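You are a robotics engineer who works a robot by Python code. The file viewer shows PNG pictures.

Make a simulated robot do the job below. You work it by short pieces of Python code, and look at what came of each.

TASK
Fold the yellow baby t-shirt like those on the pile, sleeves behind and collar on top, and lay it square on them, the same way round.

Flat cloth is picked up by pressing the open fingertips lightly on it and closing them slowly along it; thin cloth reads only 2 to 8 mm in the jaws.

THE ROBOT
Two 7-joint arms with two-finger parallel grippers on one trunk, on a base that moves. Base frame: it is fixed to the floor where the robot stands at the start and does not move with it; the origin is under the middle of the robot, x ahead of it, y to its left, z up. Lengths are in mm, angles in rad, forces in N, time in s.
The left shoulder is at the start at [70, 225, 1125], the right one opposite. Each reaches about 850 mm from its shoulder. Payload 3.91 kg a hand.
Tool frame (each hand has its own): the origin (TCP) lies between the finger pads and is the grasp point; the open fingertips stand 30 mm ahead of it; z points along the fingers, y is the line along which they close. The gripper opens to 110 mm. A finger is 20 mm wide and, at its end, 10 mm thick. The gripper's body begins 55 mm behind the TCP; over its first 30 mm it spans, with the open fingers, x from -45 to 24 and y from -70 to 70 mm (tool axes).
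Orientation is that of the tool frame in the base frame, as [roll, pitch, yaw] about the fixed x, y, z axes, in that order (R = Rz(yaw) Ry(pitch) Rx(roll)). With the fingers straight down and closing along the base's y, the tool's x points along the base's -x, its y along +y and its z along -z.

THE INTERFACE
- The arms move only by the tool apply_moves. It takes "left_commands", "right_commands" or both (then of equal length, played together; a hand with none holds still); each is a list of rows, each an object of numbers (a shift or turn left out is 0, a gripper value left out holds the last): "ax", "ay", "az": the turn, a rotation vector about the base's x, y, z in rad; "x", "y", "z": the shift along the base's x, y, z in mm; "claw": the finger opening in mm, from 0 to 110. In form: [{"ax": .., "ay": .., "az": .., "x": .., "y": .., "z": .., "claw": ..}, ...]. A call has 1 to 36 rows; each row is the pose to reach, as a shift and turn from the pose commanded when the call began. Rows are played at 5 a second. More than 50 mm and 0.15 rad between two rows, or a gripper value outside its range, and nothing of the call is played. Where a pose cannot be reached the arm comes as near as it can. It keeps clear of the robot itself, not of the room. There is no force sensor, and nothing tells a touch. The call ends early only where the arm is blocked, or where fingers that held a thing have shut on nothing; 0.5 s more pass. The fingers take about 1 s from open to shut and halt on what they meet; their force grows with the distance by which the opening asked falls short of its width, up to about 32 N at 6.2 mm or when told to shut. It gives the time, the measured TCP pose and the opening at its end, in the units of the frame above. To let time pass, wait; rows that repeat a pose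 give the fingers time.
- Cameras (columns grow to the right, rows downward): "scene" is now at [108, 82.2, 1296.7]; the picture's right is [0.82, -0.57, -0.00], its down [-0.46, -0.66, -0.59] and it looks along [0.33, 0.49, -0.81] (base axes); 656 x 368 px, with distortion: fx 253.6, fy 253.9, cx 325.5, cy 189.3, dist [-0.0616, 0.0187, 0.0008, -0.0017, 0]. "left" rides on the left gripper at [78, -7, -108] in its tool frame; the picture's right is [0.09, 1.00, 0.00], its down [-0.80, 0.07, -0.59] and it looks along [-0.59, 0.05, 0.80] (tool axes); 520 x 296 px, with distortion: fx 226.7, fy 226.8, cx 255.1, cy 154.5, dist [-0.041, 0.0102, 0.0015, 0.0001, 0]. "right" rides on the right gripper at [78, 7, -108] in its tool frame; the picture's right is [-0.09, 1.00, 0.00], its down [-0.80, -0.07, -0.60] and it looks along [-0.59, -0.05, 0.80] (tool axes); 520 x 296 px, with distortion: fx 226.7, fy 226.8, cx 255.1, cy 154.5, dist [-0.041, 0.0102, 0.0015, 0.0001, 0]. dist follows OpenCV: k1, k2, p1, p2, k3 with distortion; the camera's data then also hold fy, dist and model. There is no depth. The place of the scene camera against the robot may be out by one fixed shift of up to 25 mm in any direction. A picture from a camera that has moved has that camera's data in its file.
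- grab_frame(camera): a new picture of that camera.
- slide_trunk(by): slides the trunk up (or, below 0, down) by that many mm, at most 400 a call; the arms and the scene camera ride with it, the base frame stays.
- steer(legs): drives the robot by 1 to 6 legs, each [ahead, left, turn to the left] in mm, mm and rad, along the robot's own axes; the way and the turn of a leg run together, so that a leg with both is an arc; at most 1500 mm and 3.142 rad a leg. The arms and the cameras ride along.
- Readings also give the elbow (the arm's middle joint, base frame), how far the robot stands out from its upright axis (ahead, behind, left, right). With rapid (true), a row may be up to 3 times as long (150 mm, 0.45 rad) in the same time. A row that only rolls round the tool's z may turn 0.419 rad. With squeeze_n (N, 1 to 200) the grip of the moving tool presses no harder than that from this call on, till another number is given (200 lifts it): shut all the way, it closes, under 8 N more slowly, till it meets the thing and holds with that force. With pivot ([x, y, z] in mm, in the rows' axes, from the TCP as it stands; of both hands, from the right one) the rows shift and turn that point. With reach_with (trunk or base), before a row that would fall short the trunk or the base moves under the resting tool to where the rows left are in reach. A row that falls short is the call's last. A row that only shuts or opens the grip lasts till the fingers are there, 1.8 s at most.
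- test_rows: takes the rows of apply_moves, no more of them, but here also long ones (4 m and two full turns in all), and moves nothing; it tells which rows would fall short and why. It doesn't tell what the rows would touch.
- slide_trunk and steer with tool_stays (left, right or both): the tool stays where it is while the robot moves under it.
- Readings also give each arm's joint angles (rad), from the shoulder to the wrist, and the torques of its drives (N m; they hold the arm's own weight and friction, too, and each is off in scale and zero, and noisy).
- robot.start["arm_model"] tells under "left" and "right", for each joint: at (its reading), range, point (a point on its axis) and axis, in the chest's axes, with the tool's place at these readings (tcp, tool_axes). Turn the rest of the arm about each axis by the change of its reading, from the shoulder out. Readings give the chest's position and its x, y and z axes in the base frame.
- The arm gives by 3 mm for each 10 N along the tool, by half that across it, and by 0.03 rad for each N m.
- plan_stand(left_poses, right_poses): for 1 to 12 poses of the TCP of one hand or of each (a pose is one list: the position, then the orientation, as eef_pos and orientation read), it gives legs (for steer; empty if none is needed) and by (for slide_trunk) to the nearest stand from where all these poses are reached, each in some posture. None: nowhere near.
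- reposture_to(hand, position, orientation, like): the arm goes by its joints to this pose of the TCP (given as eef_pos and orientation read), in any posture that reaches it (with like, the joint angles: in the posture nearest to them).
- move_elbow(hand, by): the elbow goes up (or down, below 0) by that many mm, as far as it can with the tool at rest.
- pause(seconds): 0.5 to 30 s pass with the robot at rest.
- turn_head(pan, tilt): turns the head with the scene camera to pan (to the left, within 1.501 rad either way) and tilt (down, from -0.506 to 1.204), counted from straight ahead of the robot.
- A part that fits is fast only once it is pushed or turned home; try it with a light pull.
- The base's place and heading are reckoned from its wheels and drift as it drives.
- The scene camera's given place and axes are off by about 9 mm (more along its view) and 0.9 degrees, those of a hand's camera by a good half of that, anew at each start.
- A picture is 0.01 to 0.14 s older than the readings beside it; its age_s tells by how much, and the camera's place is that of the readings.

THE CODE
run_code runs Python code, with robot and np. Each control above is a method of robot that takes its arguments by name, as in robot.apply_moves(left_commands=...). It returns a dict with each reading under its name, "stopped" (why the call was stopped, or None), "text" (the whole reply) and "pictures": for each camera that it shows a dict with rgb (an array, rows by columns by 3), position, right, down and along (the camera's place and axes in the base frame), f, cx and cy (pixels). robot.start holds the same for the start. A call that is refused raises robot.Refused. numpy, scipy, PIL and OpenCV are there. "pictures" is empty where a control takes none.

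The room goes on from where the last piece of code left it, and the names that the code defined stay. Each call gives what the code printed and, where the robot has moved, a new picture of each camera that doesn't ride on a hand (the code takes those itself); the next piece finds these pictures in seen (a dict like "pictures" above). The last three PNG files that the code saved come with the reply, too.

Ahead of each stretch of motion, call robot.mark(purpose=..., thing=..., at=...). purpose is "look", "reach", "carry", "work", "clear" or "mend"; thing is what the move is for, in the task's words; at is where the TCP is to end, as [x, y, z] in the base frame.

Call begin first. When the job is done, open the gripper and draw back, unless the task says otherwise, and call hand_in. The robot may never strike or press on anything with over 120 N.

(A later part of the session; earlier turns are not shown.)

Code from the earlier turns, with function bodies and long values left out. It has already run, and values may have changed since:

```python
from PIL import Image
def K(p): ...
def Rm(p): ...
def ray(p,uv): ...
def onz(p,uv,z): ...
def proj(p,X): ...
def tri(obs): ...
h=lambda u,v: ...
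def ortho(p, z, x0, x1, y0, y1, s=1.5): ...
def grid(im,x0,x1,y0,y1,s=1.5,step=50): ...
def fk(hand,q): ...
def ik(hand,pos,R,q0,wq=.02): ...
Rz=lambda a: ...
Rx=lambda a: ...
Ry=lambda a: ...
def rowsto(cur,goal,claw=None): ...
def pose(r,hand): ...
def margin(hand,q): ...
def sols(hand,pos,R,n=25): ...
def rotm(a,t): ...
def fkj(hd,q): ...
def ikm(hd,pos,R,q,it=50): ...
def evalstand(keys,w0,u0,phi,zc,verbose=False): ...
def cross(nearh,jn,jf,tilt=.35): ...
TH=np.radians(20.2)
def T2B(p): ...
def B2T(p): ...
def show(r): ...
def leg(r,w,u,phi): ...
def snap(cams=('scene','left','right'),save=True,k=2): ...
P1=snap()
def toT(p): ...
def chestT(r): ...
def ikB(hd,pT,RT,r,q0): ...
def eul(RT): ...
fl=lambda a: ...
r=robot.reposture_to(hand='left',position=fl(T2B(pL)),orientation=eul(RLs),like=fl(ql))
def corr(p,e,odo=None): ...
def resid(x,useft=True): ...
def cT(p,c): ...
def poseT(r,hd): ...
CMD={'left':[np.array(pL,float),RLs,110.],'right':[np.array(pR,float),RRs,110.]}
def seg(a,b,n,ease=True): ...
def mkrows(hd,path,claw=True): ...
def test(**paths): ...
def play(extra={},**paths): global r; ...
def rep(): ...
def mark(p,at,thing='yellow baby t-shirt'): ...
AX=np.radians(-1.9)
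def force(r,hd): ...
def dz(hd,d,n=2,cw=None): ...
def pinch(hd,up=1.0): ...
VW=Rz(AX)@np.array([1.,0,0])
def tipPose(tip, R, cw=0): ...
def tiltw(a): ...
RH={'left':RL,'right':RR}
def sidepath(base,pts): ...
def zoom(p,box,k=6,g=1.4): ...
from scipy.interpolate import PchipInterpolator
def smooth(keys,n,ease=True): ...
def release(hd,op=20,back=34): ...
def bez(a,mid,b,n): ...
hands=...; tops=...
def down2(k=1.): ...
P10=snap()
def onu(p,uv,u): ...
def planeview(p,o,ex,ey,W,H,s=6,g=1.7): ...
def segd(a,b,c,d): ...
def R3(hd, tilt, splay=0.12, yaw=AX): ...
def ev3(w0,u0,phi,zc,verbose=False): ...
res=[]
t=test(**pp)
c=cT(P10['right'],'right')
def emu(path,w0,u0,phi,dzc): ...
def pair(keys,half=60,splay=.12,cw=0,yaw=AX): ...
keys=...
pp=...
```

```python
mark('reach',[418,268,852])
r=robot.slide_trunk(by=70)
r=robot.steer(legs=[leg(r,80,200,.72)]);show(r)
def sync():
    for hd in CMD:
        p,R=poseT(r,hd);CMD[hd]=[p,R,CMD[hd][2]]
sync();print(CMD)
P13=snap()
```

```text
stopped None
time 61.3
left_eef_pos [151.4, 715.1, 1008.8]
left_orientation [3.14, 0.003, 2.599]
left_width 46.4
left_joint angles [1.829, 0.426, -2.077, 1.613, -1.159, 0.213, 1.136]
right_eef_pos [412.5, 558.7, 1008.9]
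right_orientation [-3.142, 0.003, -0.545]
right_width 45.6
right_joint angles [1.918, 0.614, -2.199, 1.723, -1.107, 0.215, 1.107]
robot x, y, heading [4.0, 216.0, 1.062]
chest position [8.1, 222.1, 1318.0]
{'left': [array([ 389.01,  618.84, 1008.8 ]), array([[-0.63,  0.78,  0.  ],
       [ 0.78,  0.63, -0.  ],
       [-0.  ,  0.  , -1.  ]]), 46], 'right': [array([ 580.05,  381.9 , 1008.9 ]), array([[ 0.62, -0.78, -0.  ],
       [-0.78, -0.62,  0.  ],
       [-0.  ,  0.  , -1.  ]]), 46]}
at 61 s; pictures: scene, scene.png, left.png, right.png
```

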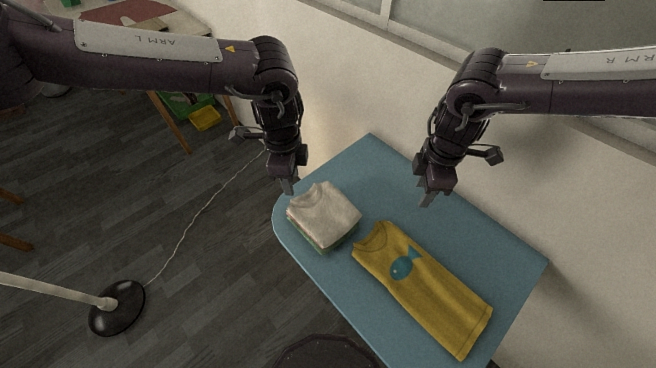

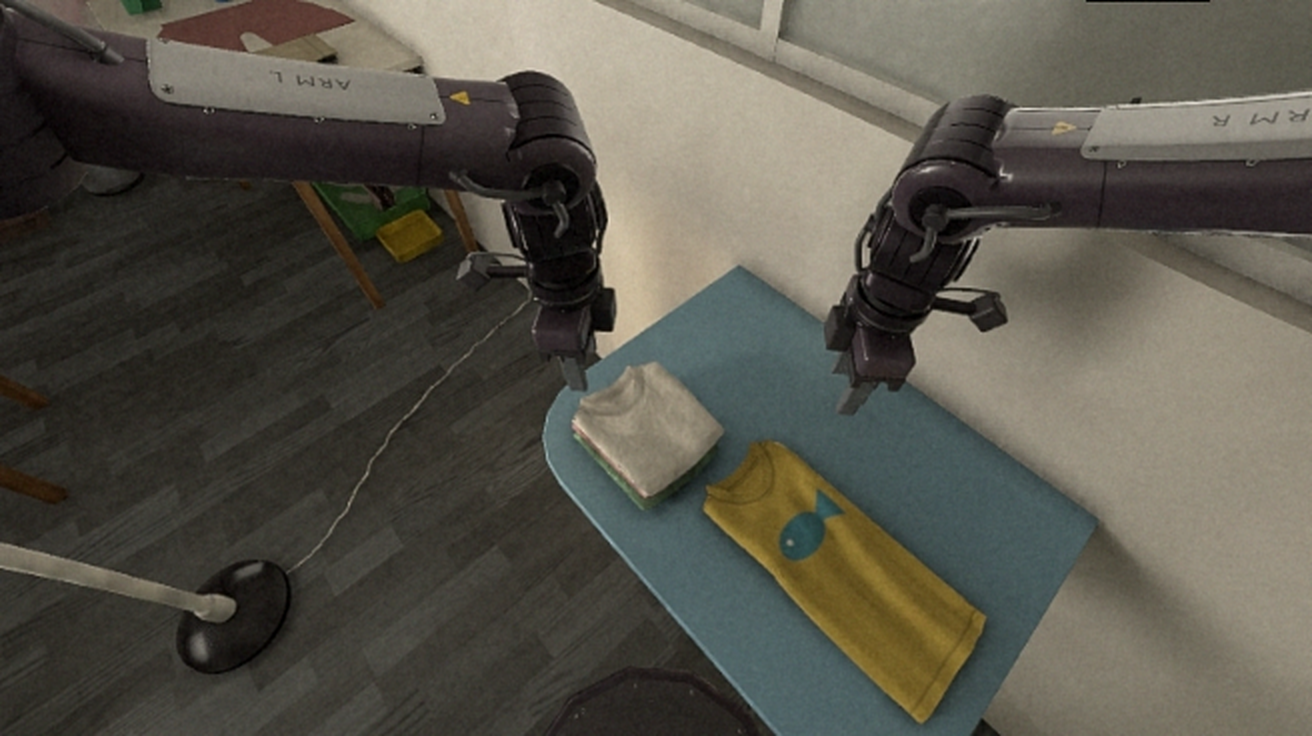

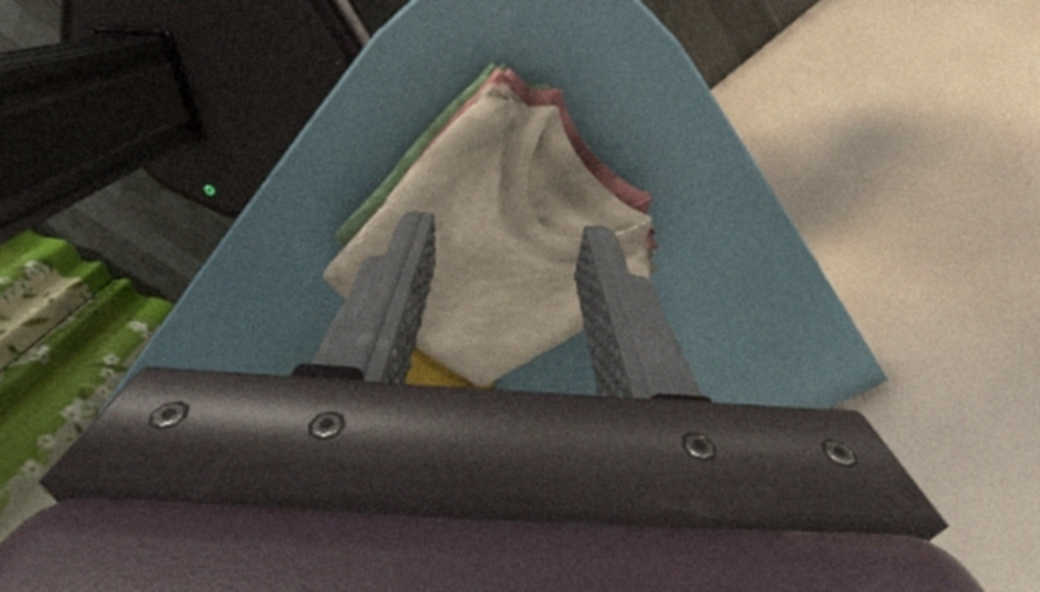

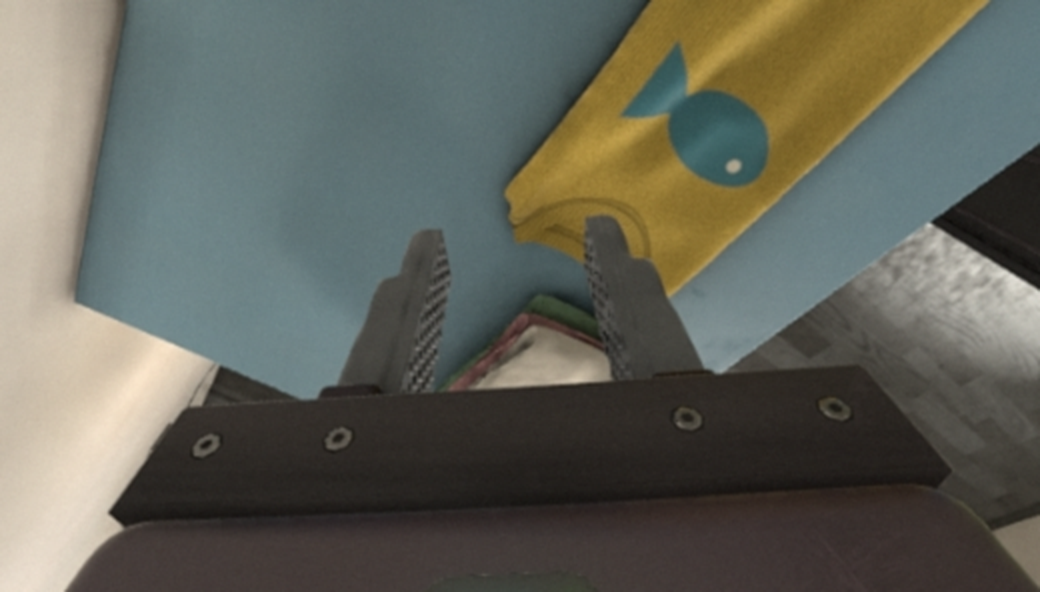

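```python
print('lamp',onz(cT(P13['scene'],'scene'),h(222,607),30))
B=(340,620,60,500)
Image.fromarray(np.hstack([grid(ortho(cT(P13[c],c),832,*B,s=1.8),*B,s=1.8) for c in['scene','right']])).save('o.png')
B=(320,540,440,690)
Image.fromarray(np.vstack([np.hstack([grid(ortho(cT(P13[c],c),z,*B,s=2),*B,s=2,step=25) for c in['scene','left','right']]) for z in(860,868)])).save('o2.png')
s13,l13=cT(P13['scene'],'scene'),cT(P13['left'],'left')
print(tri([(s13,h(630,366)),(l13,h(652,217))]),tri([(s13,h(581,399)),(l13,h(555,107))]),tri([(s13,h(644,498)),(l13,h(324,275))]),tri([(s13,h(724,430)),(l13,h(485,386))]),sep='\n')
```

```text
lamp [-489.11 1343.98   30.  ]
(array([473.13, 645.76, 877.99]), [np.float64(0.14548167286925306), np.float64(0.14548167286916122)])
(array([387.98, 649.26, 884.99]), [np.float64(2.646980384196437), np.float64(2.646980384196589)])
(array([354.44, 488.76, 879.32]), [np.float64(5.693553032520639), np.float64(5.693553032520754)])
(array([491.03, 482.45, 878.66]), [np.float64(3.1030205766134165), np.float64(3.103020576613163)])
at 61 s; pictures: o.png, o2.png
```

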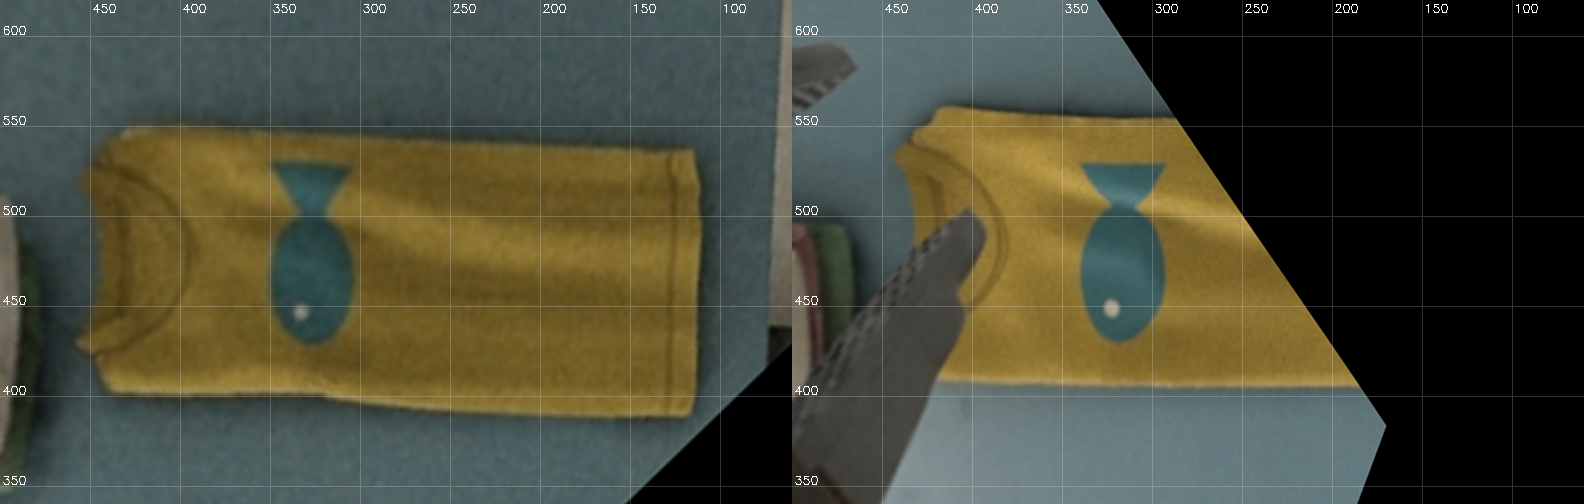

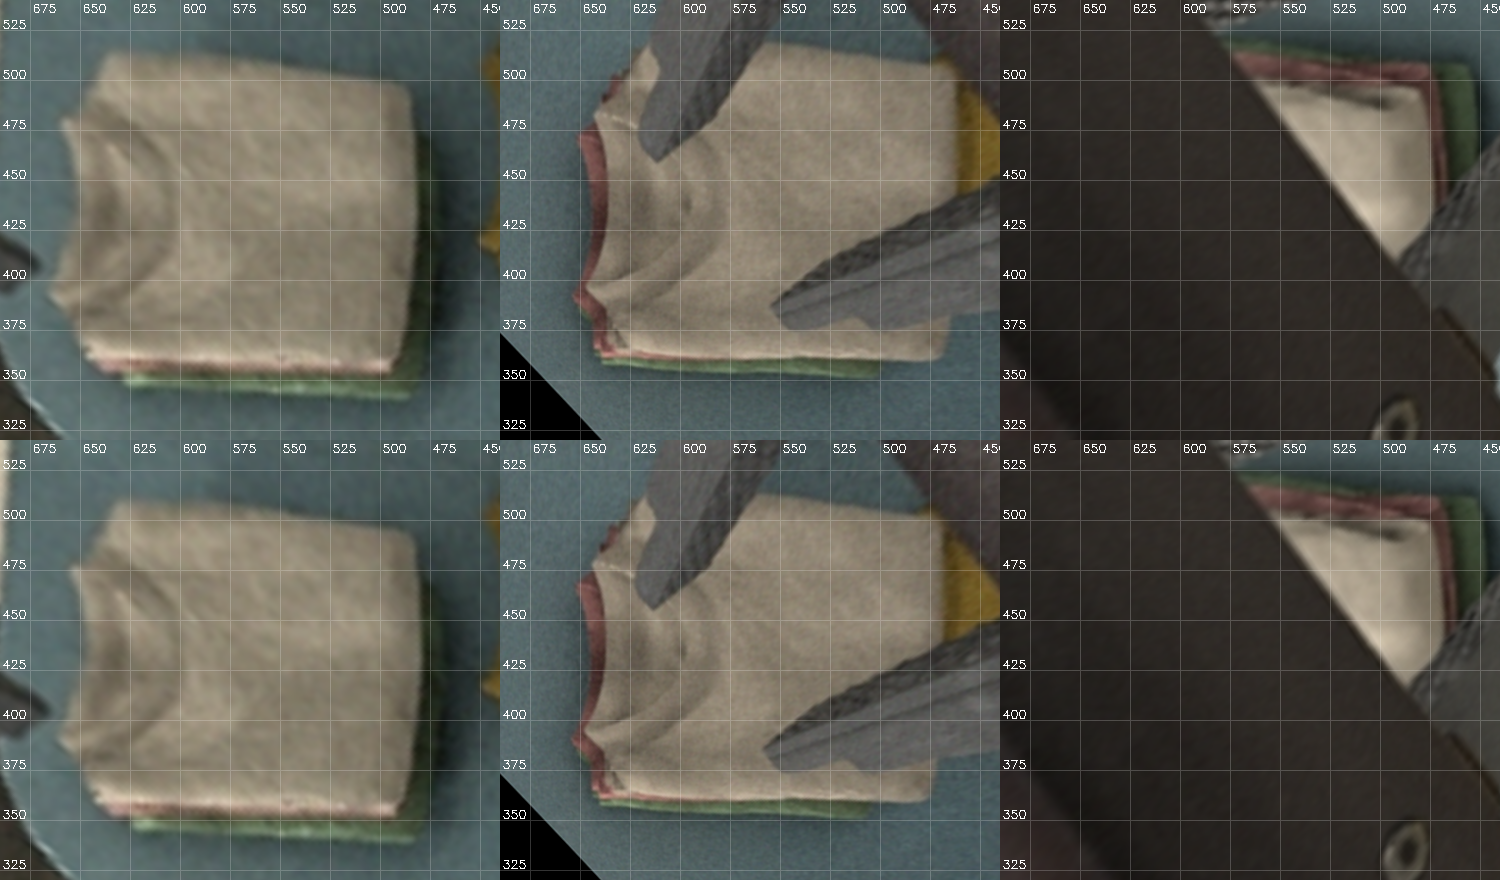

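```python
AX3=np.radians(-1.5);SP=.09
hov=pair([(479,267,885,0)],half=59,splay=SP,cw=48,yaw=AX3)
pp={hd:seg(CMD[hd],hov[hd][0],15) for hd in CMD}
for hd in pp:   # keep high while passing over the pile
    z0_,z1_=CMD[hd][0][2],hov[hd][0][0][2]
    for i,x in enumerate(pp[hd]):
        s=(i+1)/15;s=s*s*(3-2*s);x[0][2]=z0_+(z1_-z0_)*s**2
t=test(**pp)
if 'every row' in t:
    mark('reach',hov['left'][0][0]);play(**pp)
    P14=snap();print(r['left_joint angles'],r['right_joint angles'])
```

```text
every row is in reach
t 64.7 stopped None
left [417.11 267.74 915.5 ] err [-0.22 -0.87  0.62] rot [ 0.1   0.23 -0.09] w 46.4 tq [11.61, -2.84, 7.85, 0.49, 0.24, -0.23, -0.02]
right [540.83 264.31 915.1 ] err [ 0.16 -1.08  0.22] rot [ 0.09  0.11 -0.2 ] w 48.8 tq [12.74, -0.61, 5.45, -1.21, 0.23, -0.03, -0.14]
["left joints allow a turn about the tool's z of: [0.524, -0.524]", "right joints allow a turn about the tool's z of: [2.967, -3.142]"]
[1.414, -0.325, -1.913, 1.461, -1.223, -0.195, 2.62] [1.651, 0.976, -2.162, 1.925, -1.051, -0.045, 0.07]
at 65 s; pictures: scene, scene.png, left.png, right.png
```

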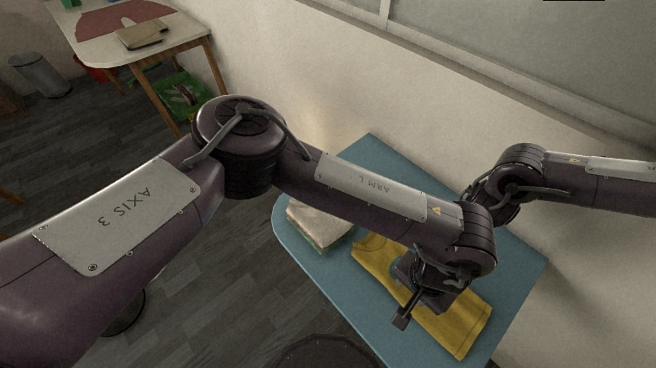

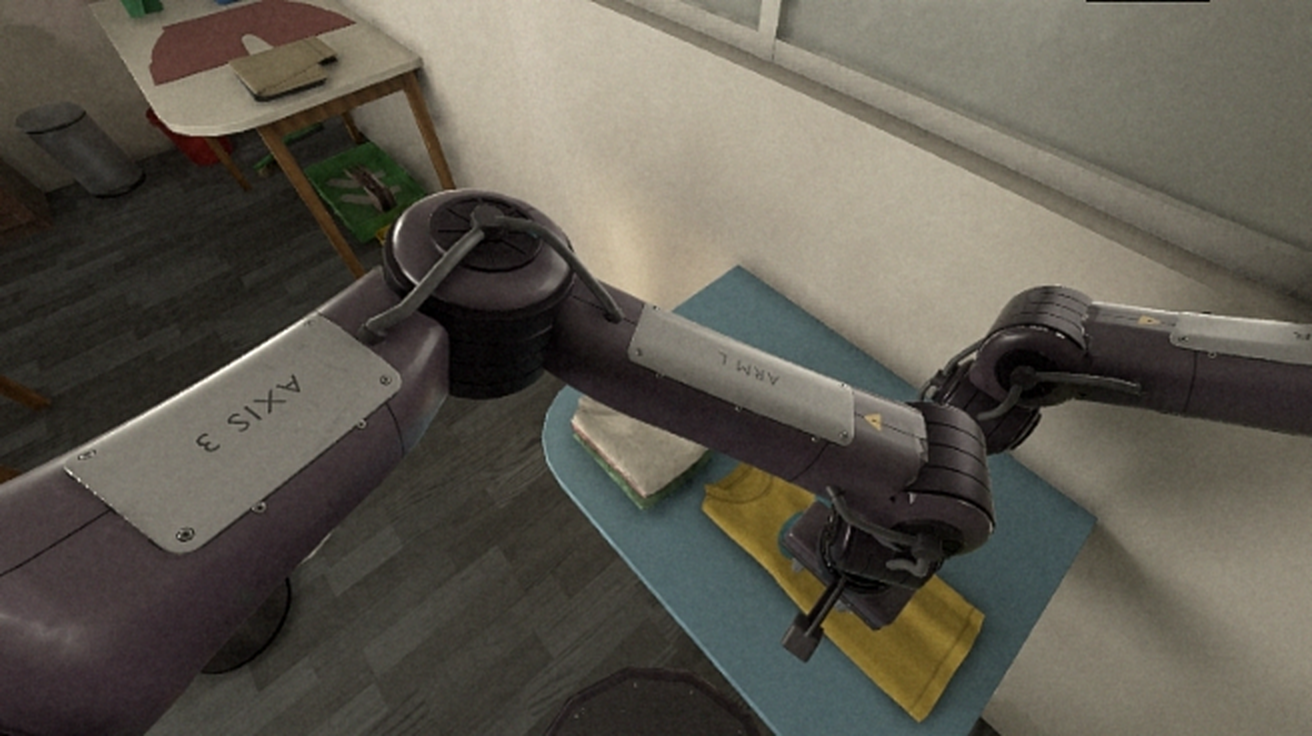

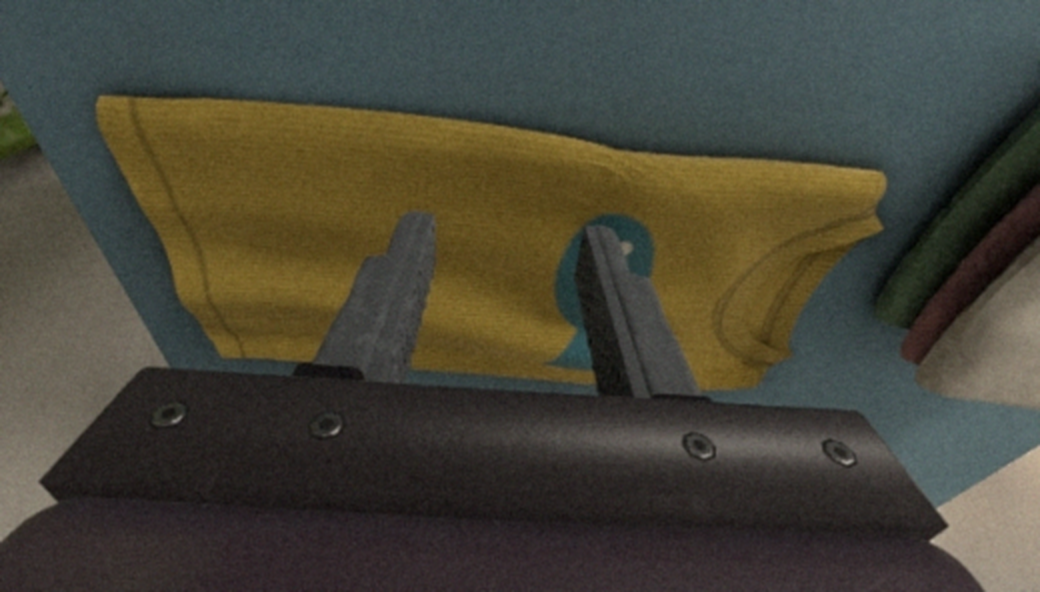

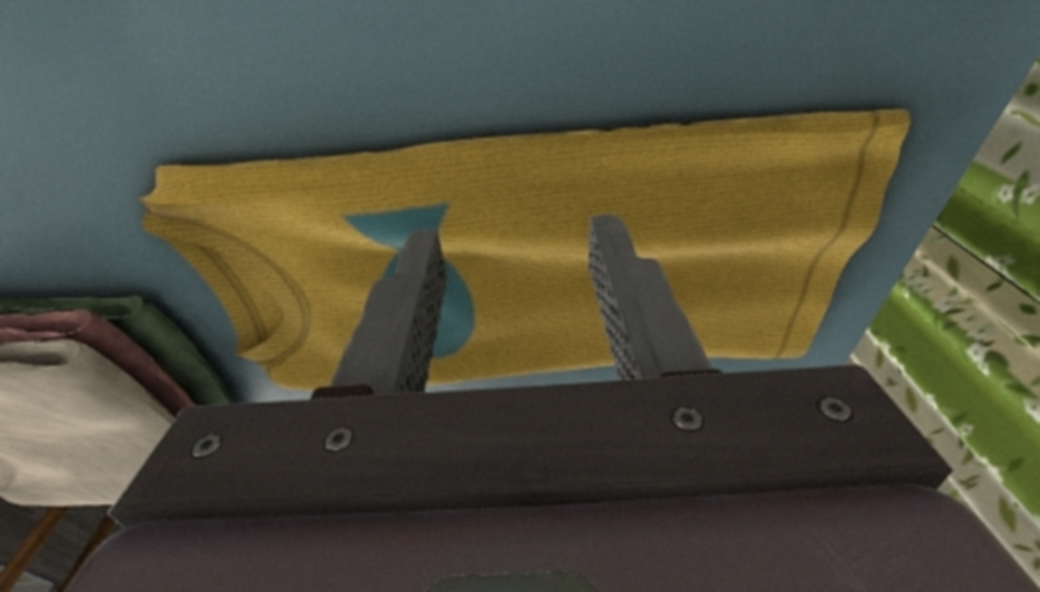

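```python
l14,r14=cT(P14['left'],'left'),cT(P14['right'],'right')
for n,a,b in[('hemnear',(97,97),(805,356)),('hemfar',(222,357),(909,111)),('colnear',(883,228),(237,353)),('colfar',(790,353),(143,226)),('shfar',(757,386),(159,166)),('tail',(548,364),(449,204))]:
    print(n,*tri([(l14,h(*a)),(r14,h(*b))]))
B=(370,590,70,490)
Image.fromarray(np.vstack([grid(ortho(c,832,*B,s=2.4),*B,s=2.4,step=25) for c in[l14,r14]])).save('o.png')
```

```text
hemnear [398.95 101.49 828.3 ] [np.float64(3.377354215790898), np.float64(3.377354215790921)]
hemfar [545.85 102.46 830.31] [np.float64(0.15105115086791943), np.float64(0.15105115086798557)]
colnear [439.23 446.59 823.97] [np.float64(1.0384464081540519), np.float64(1.038446408153923)]
colfar [530.24 445.98 821.56] [np.float64(0.2899234427181375), np.float64(0.28992344271818893)]
shfar [556.06 428.   822.17] [np.float64(7.244598965396289), np.float64(7.244598965396247)]
tail [530.18 293.55 837.86] [np.float64(2.240858829977323), np.float64(2.240858829977294)]
at 65 s; pictures: o.png
```

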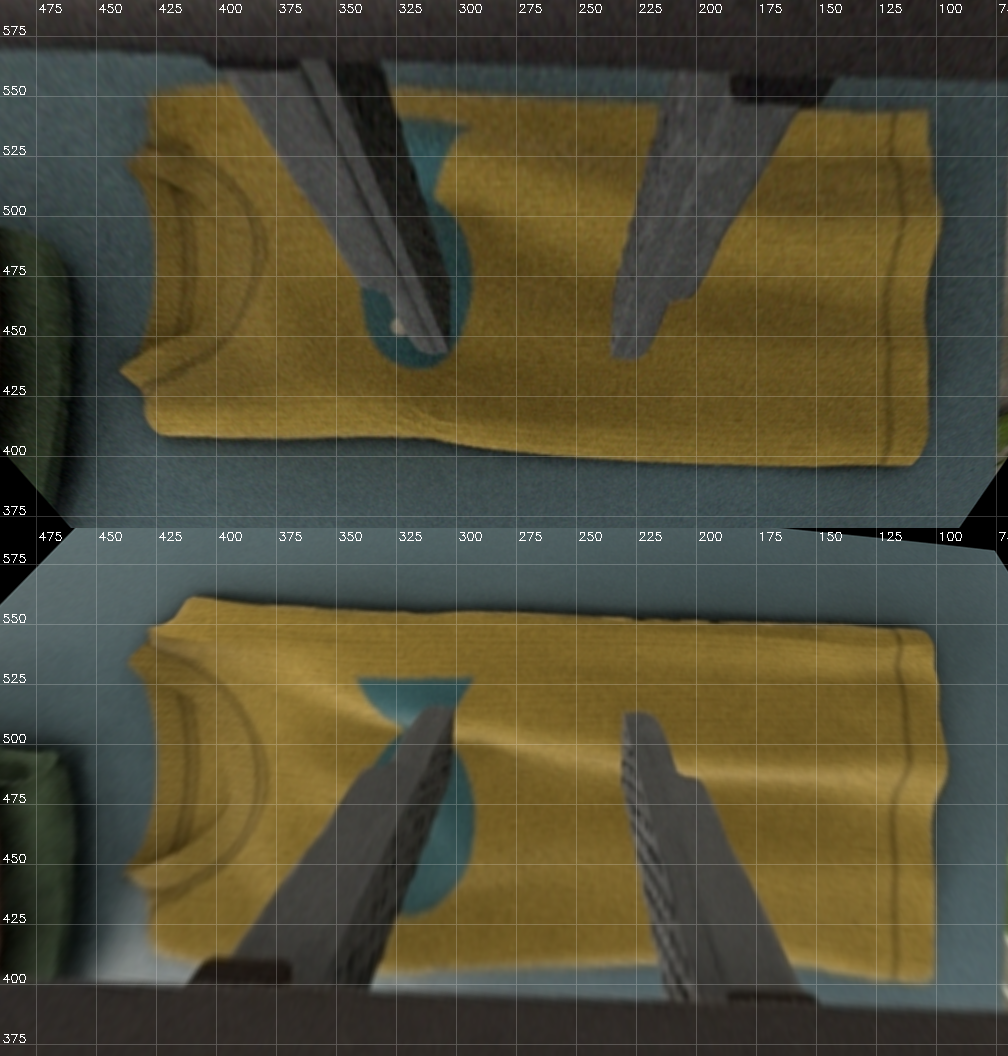

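```python
HALF=57.5
g=pair([(477,264.5,821.6,0)],half=HALF,splay=SP,cw=48,yaw=AX3)
pp={hd:seg(CMD[hd],g[hd][0],7,'out') for hd in CMD}
t=test(**pp)
if 'every row' in t:
    mark('reach',g['left'][0][0]);play(**pp)
    ok=all(1.5<poseT(r,hd)[0][2]-CMD[hd][0][2]<5.5 for hd in CMD)
    if ok:
        mark('work',CMD['left'][0]);play(left=pinch('left'),right=pinch('right'))
    P15=snap()
```

```text
every row is in reach
t 66.8 stopped None
left [416.51 264.98 853.9 ] err [-0.31 -1.1   2.42] rot [ 0.1   0.17 -0.09] w 46.4 tq [10.31, -4.68, 6.34, 1.62, 0.28, 0.09, 0.03]
right [537.11 262.59 854.4 ] err [-0.07 -0.34  2.92] rot [ 0.21  0.22 -0.1 ] w 47.2 tq [10.84, 0.55, 3.47, -1.39, 0.17, -0.29, -0.09]
["left joints allow a turn about the tool's z of: [0.175, -0.873]", "right joints allow a turn about the tool's z of: [3.142, -3.142]"]
t 76.0 stopped None
left [416.87 264.21 854.7 ] err [ 0.05 -1.87  2.22] rot [ 0.02 -0.23 -0.1 ] w 7.8 tq [11.12, -3.74, 5.86, 1.49, -0.12, -0.17, -0.02]
right [536.98 262.53 854.8 ] err [-0.2  -0.39  2.32] rot [0.04 0.11 0.09] w 8.6 tq [11.01, 0.07, 3.98, -0.99, 0.29, -0.15, -0.13]
["left joints allow a turn about the tool's z of: [0.175, -0.873]", "right joints allow a turn about the tool's z of: [3.142, -3.142]"]
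at 76 s; pictures: scene, scene.png, left.png, right.png
```

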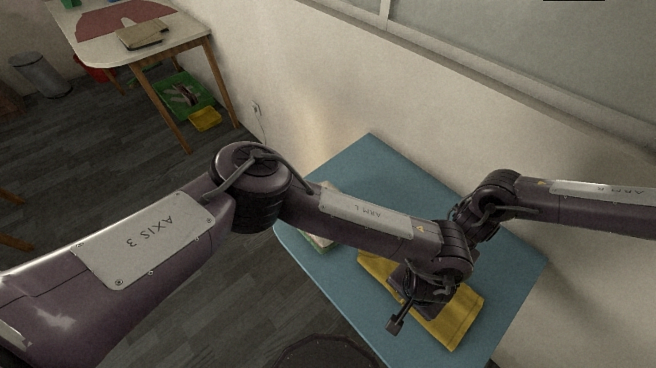

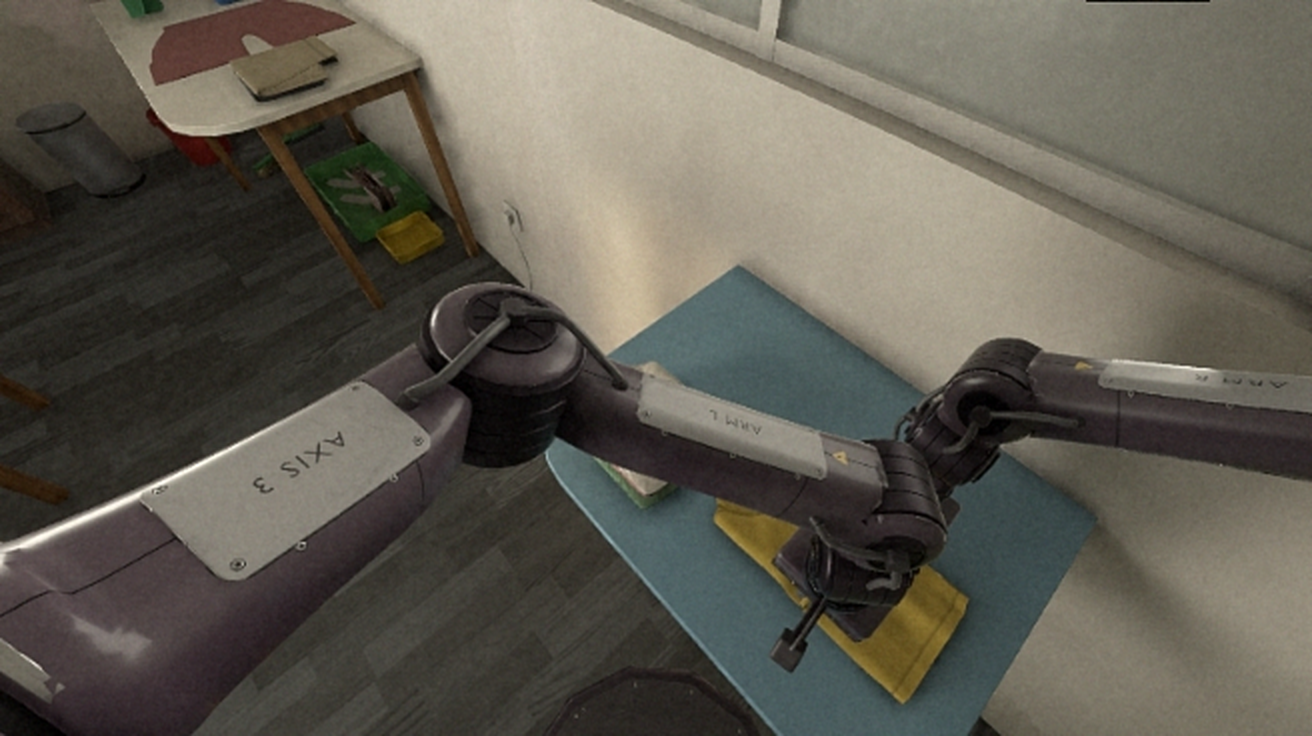

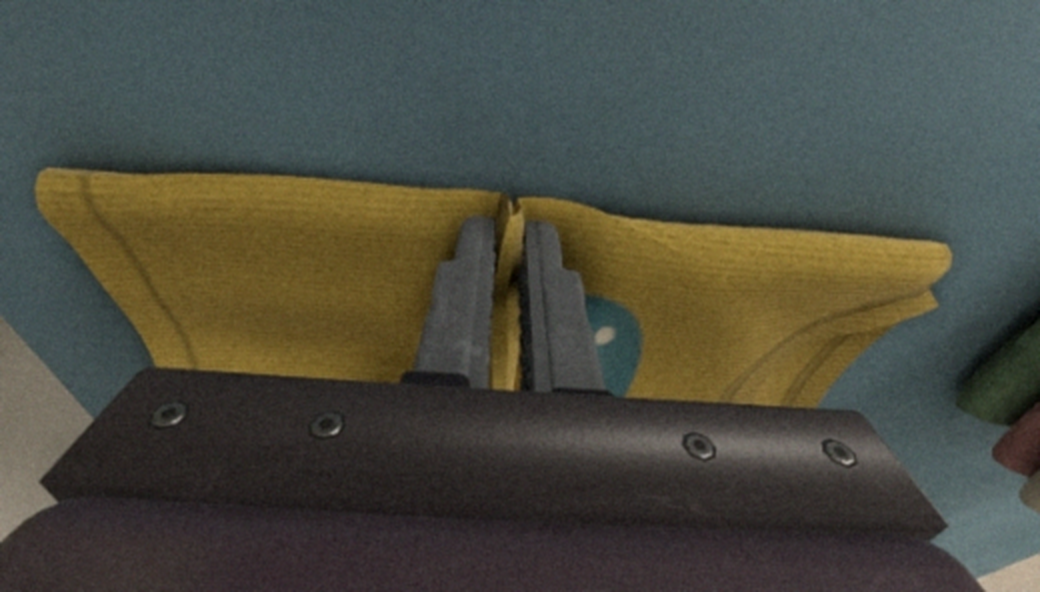

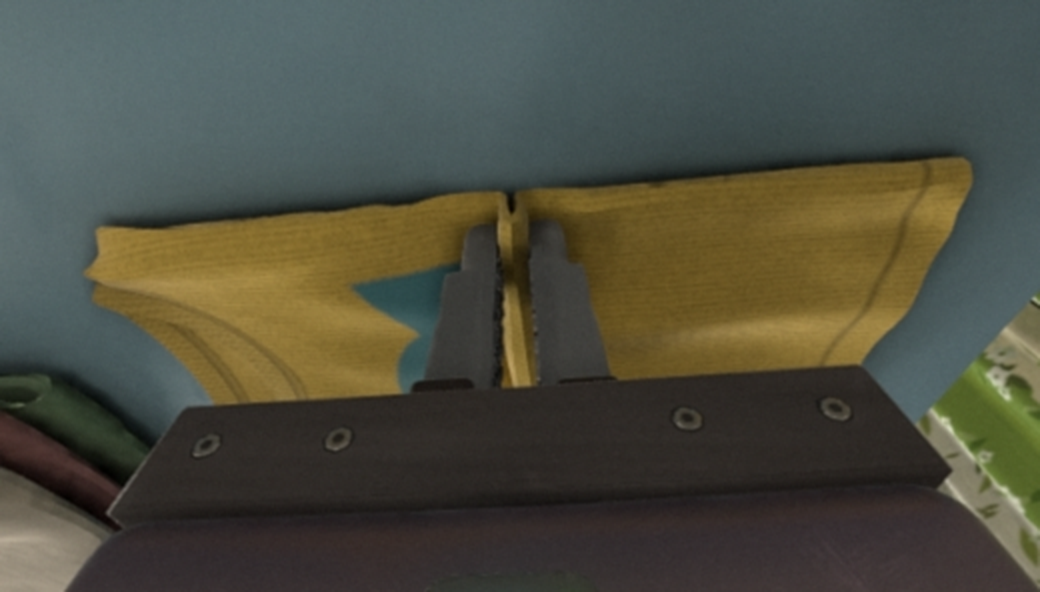

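```python
def sm4(keys,n):
    k=np.array(keys,float);d=np.r_[0,np.cumsum(np.linalg.norm(np.diff(k*[1,1,1,90],axis=0),axis=1))]
    s=np.arange(1,n+1)/n;s=.4*s+.6*s*s*(3-2*s)
    return PchipInterpolator(d/d[-1],k)(s)
lift=sm4([(477,264.5,822.6,0),(476,266,900,0),(473,275,990,0),(464,320,1050,0),(455,380,1064,0)],20)
pp=pair(lift,half=HALF,splay=SP,yaw=AX3)
t=test(**pp)
if 'every row' in t:
    mark('work',pp['left'][-1][0]);play(**pp)
    P16=snap()
```

```text
every row is in reach
t 81.2 stopped None
left [ 394.54  381.32 1094.1 ] err [-0.29 -0.25  0.22] rot [ 0.2  -0.12 -0.08] w 7.8 tq [13.38, 2.05, 7.67, -2.4, 0.06, -0.14, 0.03]
right [ 515.27  378.45 1094.  ] err [0.1  0.03 0.12] rot [0.04 0.11 0.09] w 8.6 tq [14.91, -1.17, 5.97, -4.95, 0.15, 0.04, -0.18]
["left joints allow a turn about the tool's z of: [4.887, -0.349]", "right joints allow a turn about the tool's z of: [2.618, -3.491]"]
at 82 s; pictures: scene, scene.png, left.png, right.png
```

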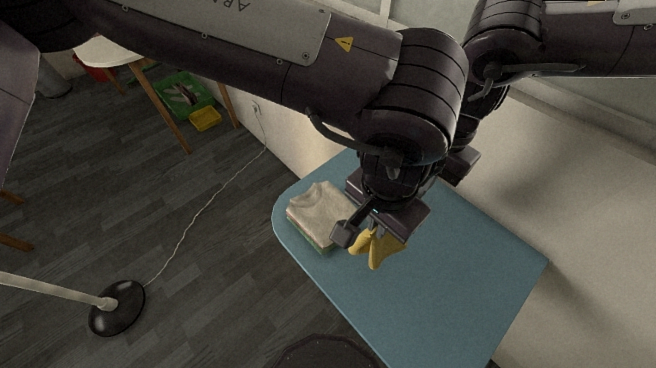

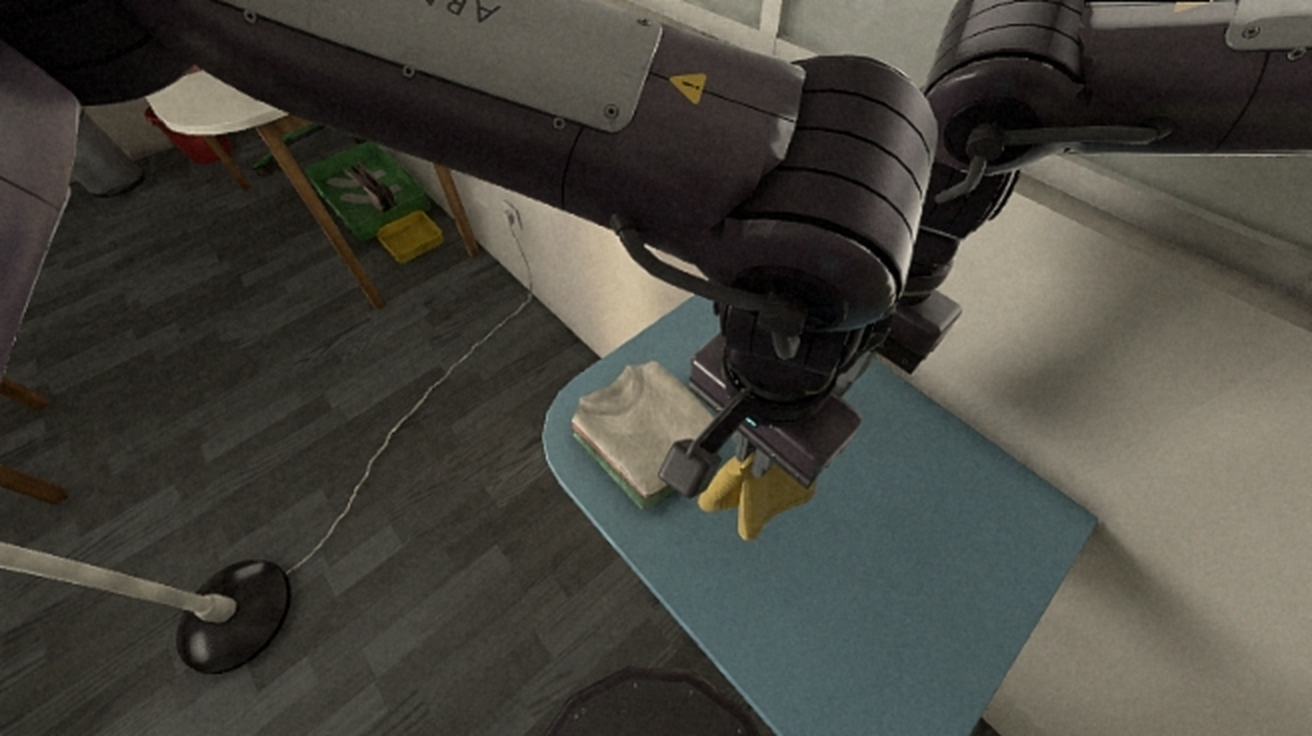

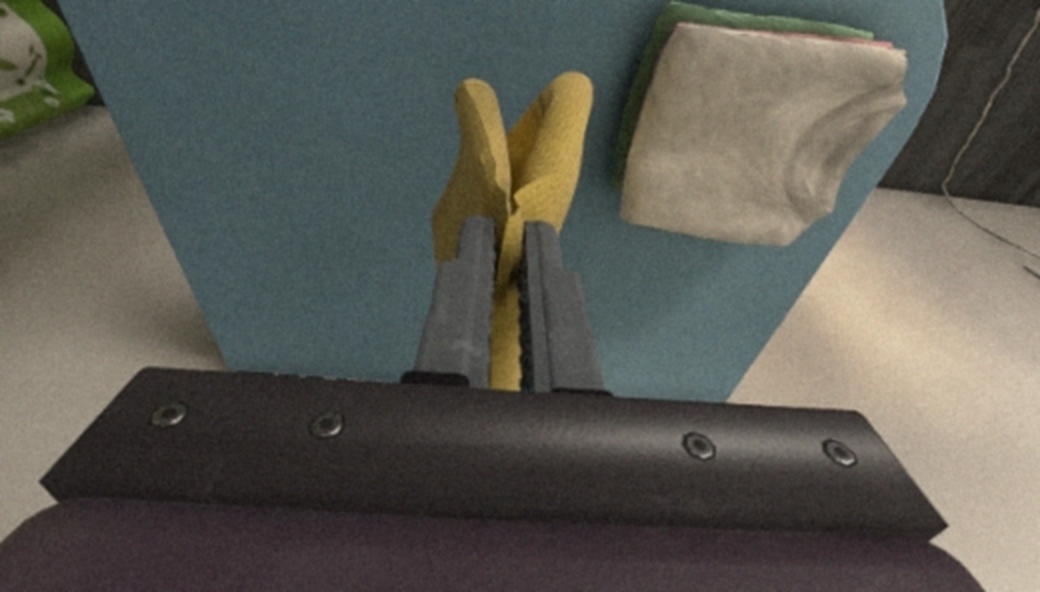

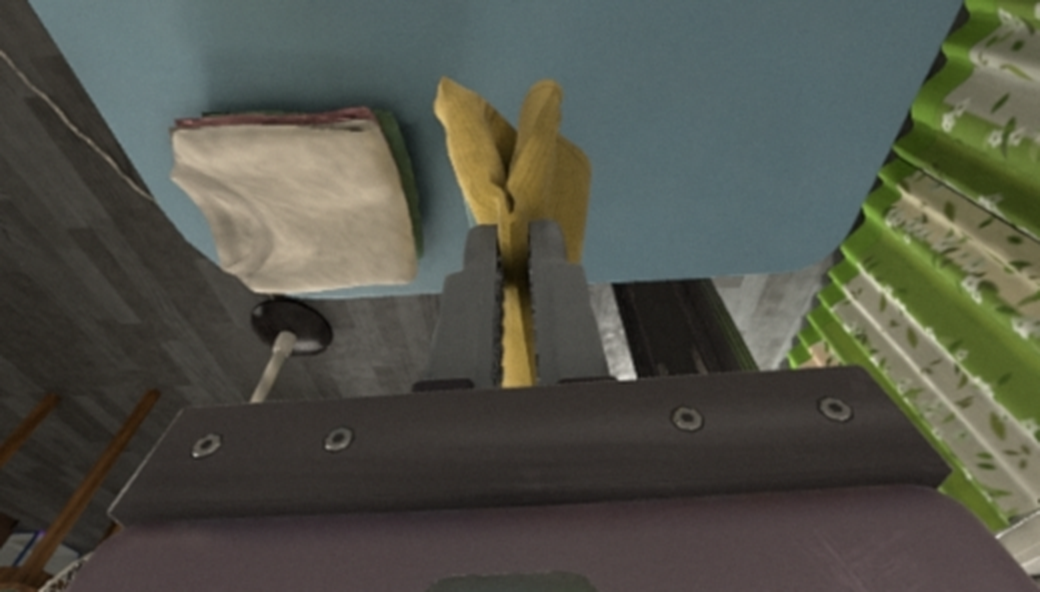

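```python
l16,r16,s16=[cT(P16[c],c) for c in('left','right','scene')]
for n,a,b in[('colnear',(906,101),(220,266)),('colfar',(832,211),(171,176)),('foldnear',(679,24),(415,279)),('foldfar',(621,217),(375,122)),('shfar',(788,245),(173,133)),('shnear',(903,52),(253,291))]:
    print(n,*tri([(l16,h(*a)),(r16,h(*b))]))
print('hem near',tri([(l16,h(470,81)),(s16,h(748,539))]),'sh near',tri([(l16,h(575,73)),(s16,h(703,509))]))
for n,c,uv in[('hem near',l16,(470,81)),('sh near',l16,(575,73)),('hem bulge',l16,(433,215)),('hem far',r16,(549,81)),('sh far',r16,(445,78)),('hem bulge',r16,(590,165))]:print(n,onz(c,h(*uv),922))
B=(330,540,440,690)
Image.fromarray(np.vstack([np.hstack([grid(ortho(c,z,*B,s=2.4),*B,s=2.4,step=25) for c in[l16,r16]]) for z in(862,870)])).save('o.png')
Image.fromarray(np.hstack([zoom(P16['left'],(200,25,310,145),6),zoom(P16['right'],(200,25,310,145),6)])).save('z.png')
```

```text
colnear [393.39 647.22 871.76] [np.float64(0.48463064924707067), np.float64(0.48463064924726956)]
colfar [477.99 639.67 871.98] [np.float64(0.8558599862047379), np.float64(0.8558599862046272)]
foldnear [360.17 479.13 875.43] [np.float64(0.6300553230647997), np.float64(0.6300553230645498)]
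foldfar [496.13 473.91 870.17] [np.float64(0.7725644231322327), np.float64(0.7725644231322376)]
shfar [509.31 615.89 875.81] [np.float64(1.085941225151502), np.float64(1.0859412251513847)]
shnear [365.   627.66 873.83] [np.float64(1.5861790821348474), np.float64(1.5861790821347708)]
hem near (array([381.66, 360.23, 935.  ]), [np.float64(2.279780319029968), np.float64(2.279780319030055)]) sh near (array([380.7 , 419.11, 910.22]), [np.float64(3.2039897637376975), np.float64(3.2039897637374586)])
hem near [387.47 358.52 922.  ]
sh near [380.08 415.2  922.  ]
hem bulge [472.65 333.69 922.  ]
hem far [522.9  353.88 922.  ]
sh far [531.23 410.82 922.  ]
hem bulge [470.61 331.26 922.  ]
at 82 s; pictures: o.png, z.png
```

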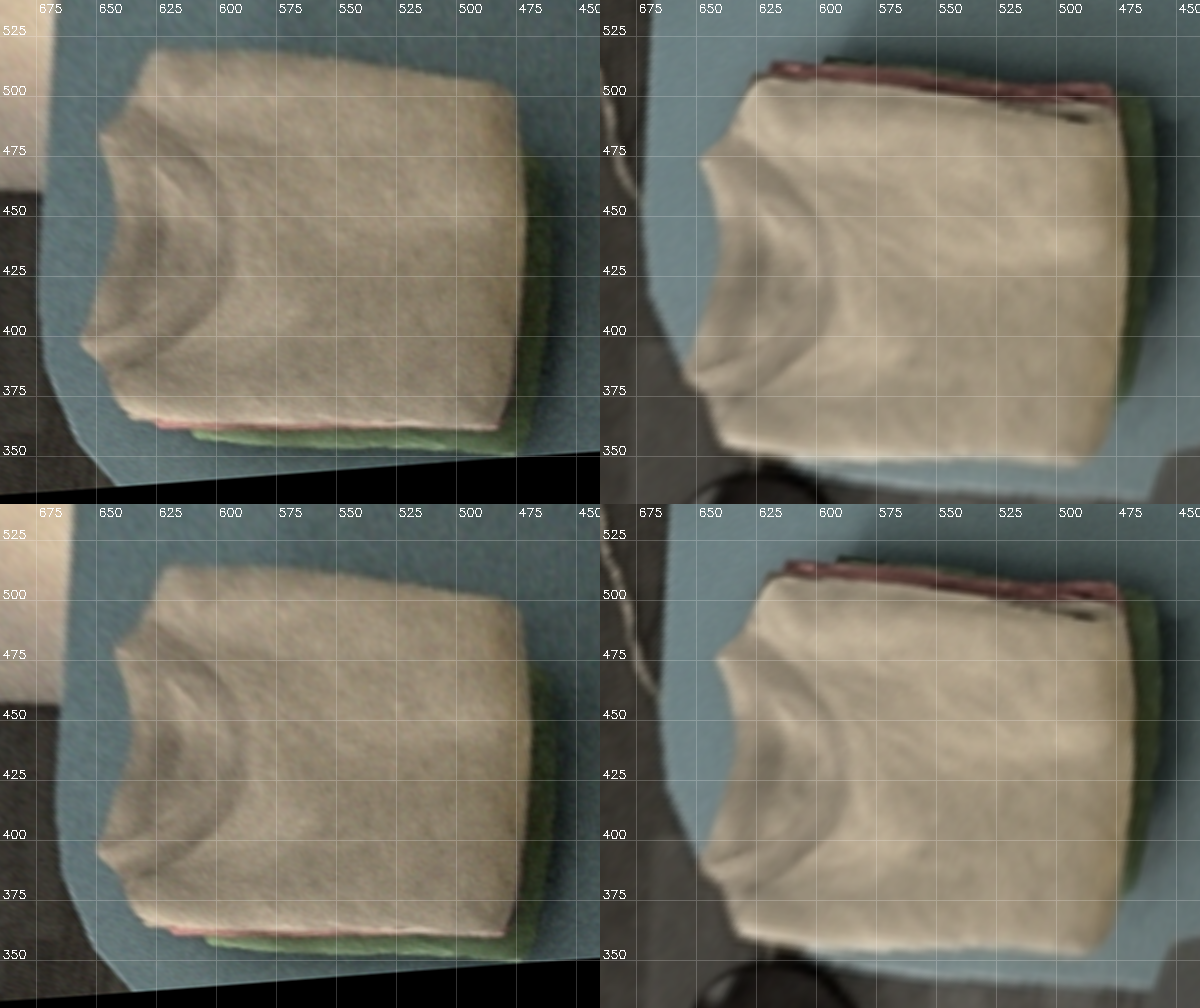

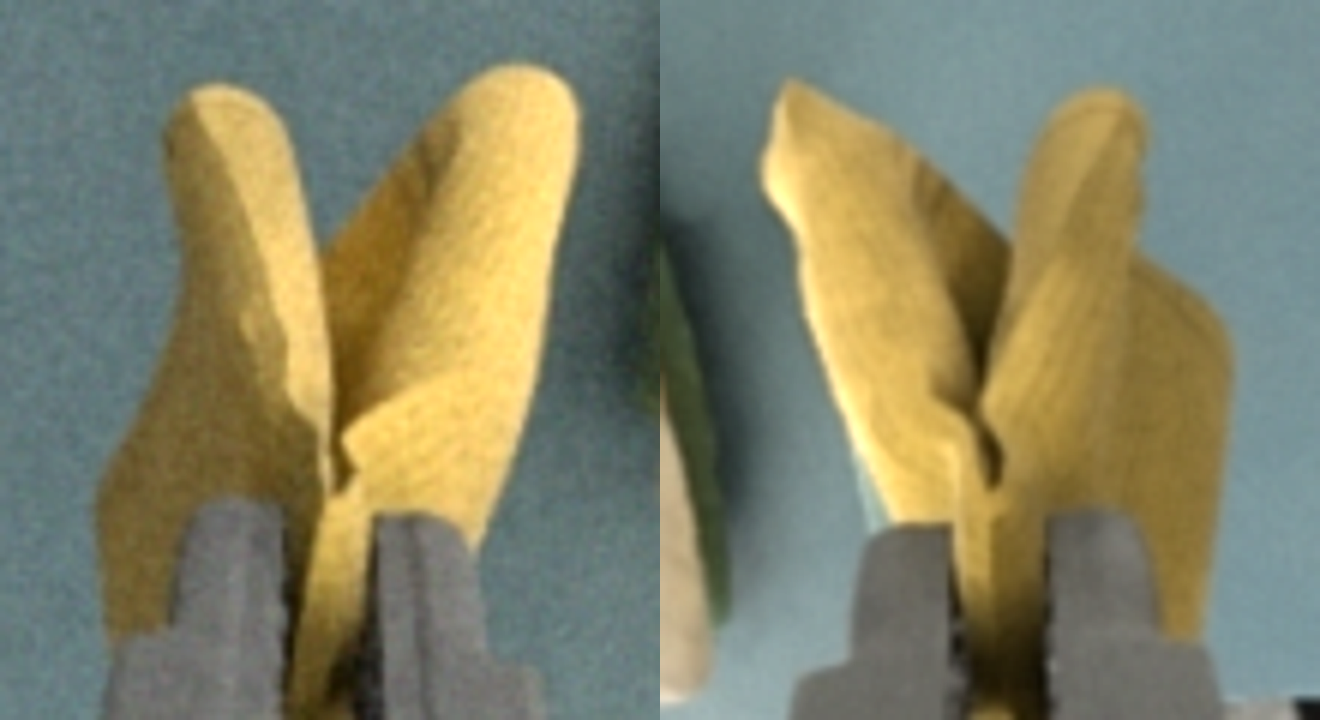

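```python
AXP=np.radians(-3.3);ZP=874
wp=lambda u:429.3+(u-475)*np.tan(-AXP)
carry=sm4([(455,380,1064,0),(446,520,1066,.08),(wp(640),640,1058,.22),(wp(690),690,ZP+162,.36)],16)
lay=[(wp(u),u,ZP+z,tl) for u,z,tl in[(690,162,.36),(668,138,.42),(612,124,.5),(556,87,.58),(512,44,.65),(486,14,.7)]]
pc={hd:[] for hd in CMD}
for i,k in enumerate(carry):
    q=pair([k],half=HALF,splay=SP,yaw=AX3+(AXP-AX3)*(i+1)/16)
    for hd in pc:pc[hd]+=q[hd]
pl_=pair(sm4(lay,20),half=HALF,splay=SP,yaw=AXP)
t=test(**{hd:pc[hd]+pl_[hd] for hd in pc})
```

```text
left hand would fall short: row 36 (row 36: the arm would meet the robot's body; short by 6.0 mm and 0.0 rad; another posture of the arm reaches the last pose; with reach_with the robot looks for a place from which the rows are in reach)
at 82 s; pictures: scene
```

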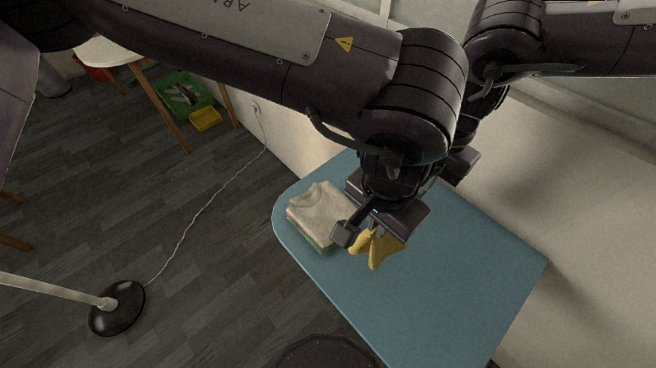

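```python
lay=[(wp(u),u,ZP+z,tl) for u,z,tl in[(690,162,.36),(668,138,.42),(612,124,.5),(556,87,.56),(512,44,.6),(486,14,.6)]]
pl_=pair(sm4(lay,20),half=HALF,splay=SP,yaw=AXP)
t=test(**{hd:pc[hd]+pl_[hd] for hd in pc})
if 'every row' in t:
    mark('carry',pl_['left'][-1][0]);play(**pc)
    P17=snap()
```

```text
every row is in reach
t 86.1 stopped None
left [ 380.43  683.26 1063.9 ] err [-0.57  0.31 -0.06] rot [ 0.01 -0.05  0.2 ] w 7.8 tq [16.48, -0.86, 7.02, -2.34, -0.28, -0.44, -0.02]
right [ 502.22  675.75 1063.9 ] err [ 1.04 -0.28 -0.06] rot [0.19 0.04 0.06] w 8.6 tq [19.69, 1.1, 5.3, -5.31, 1.08, -0.27, -0.11]
["left joints allow a turn about the tool's z of: [5.061, -1.047]", "right joints allow a turn about the tool's z of: [3.665, -3.84]"]
at 87 s; pictures: scene, scene.png, left.png, right.png
```

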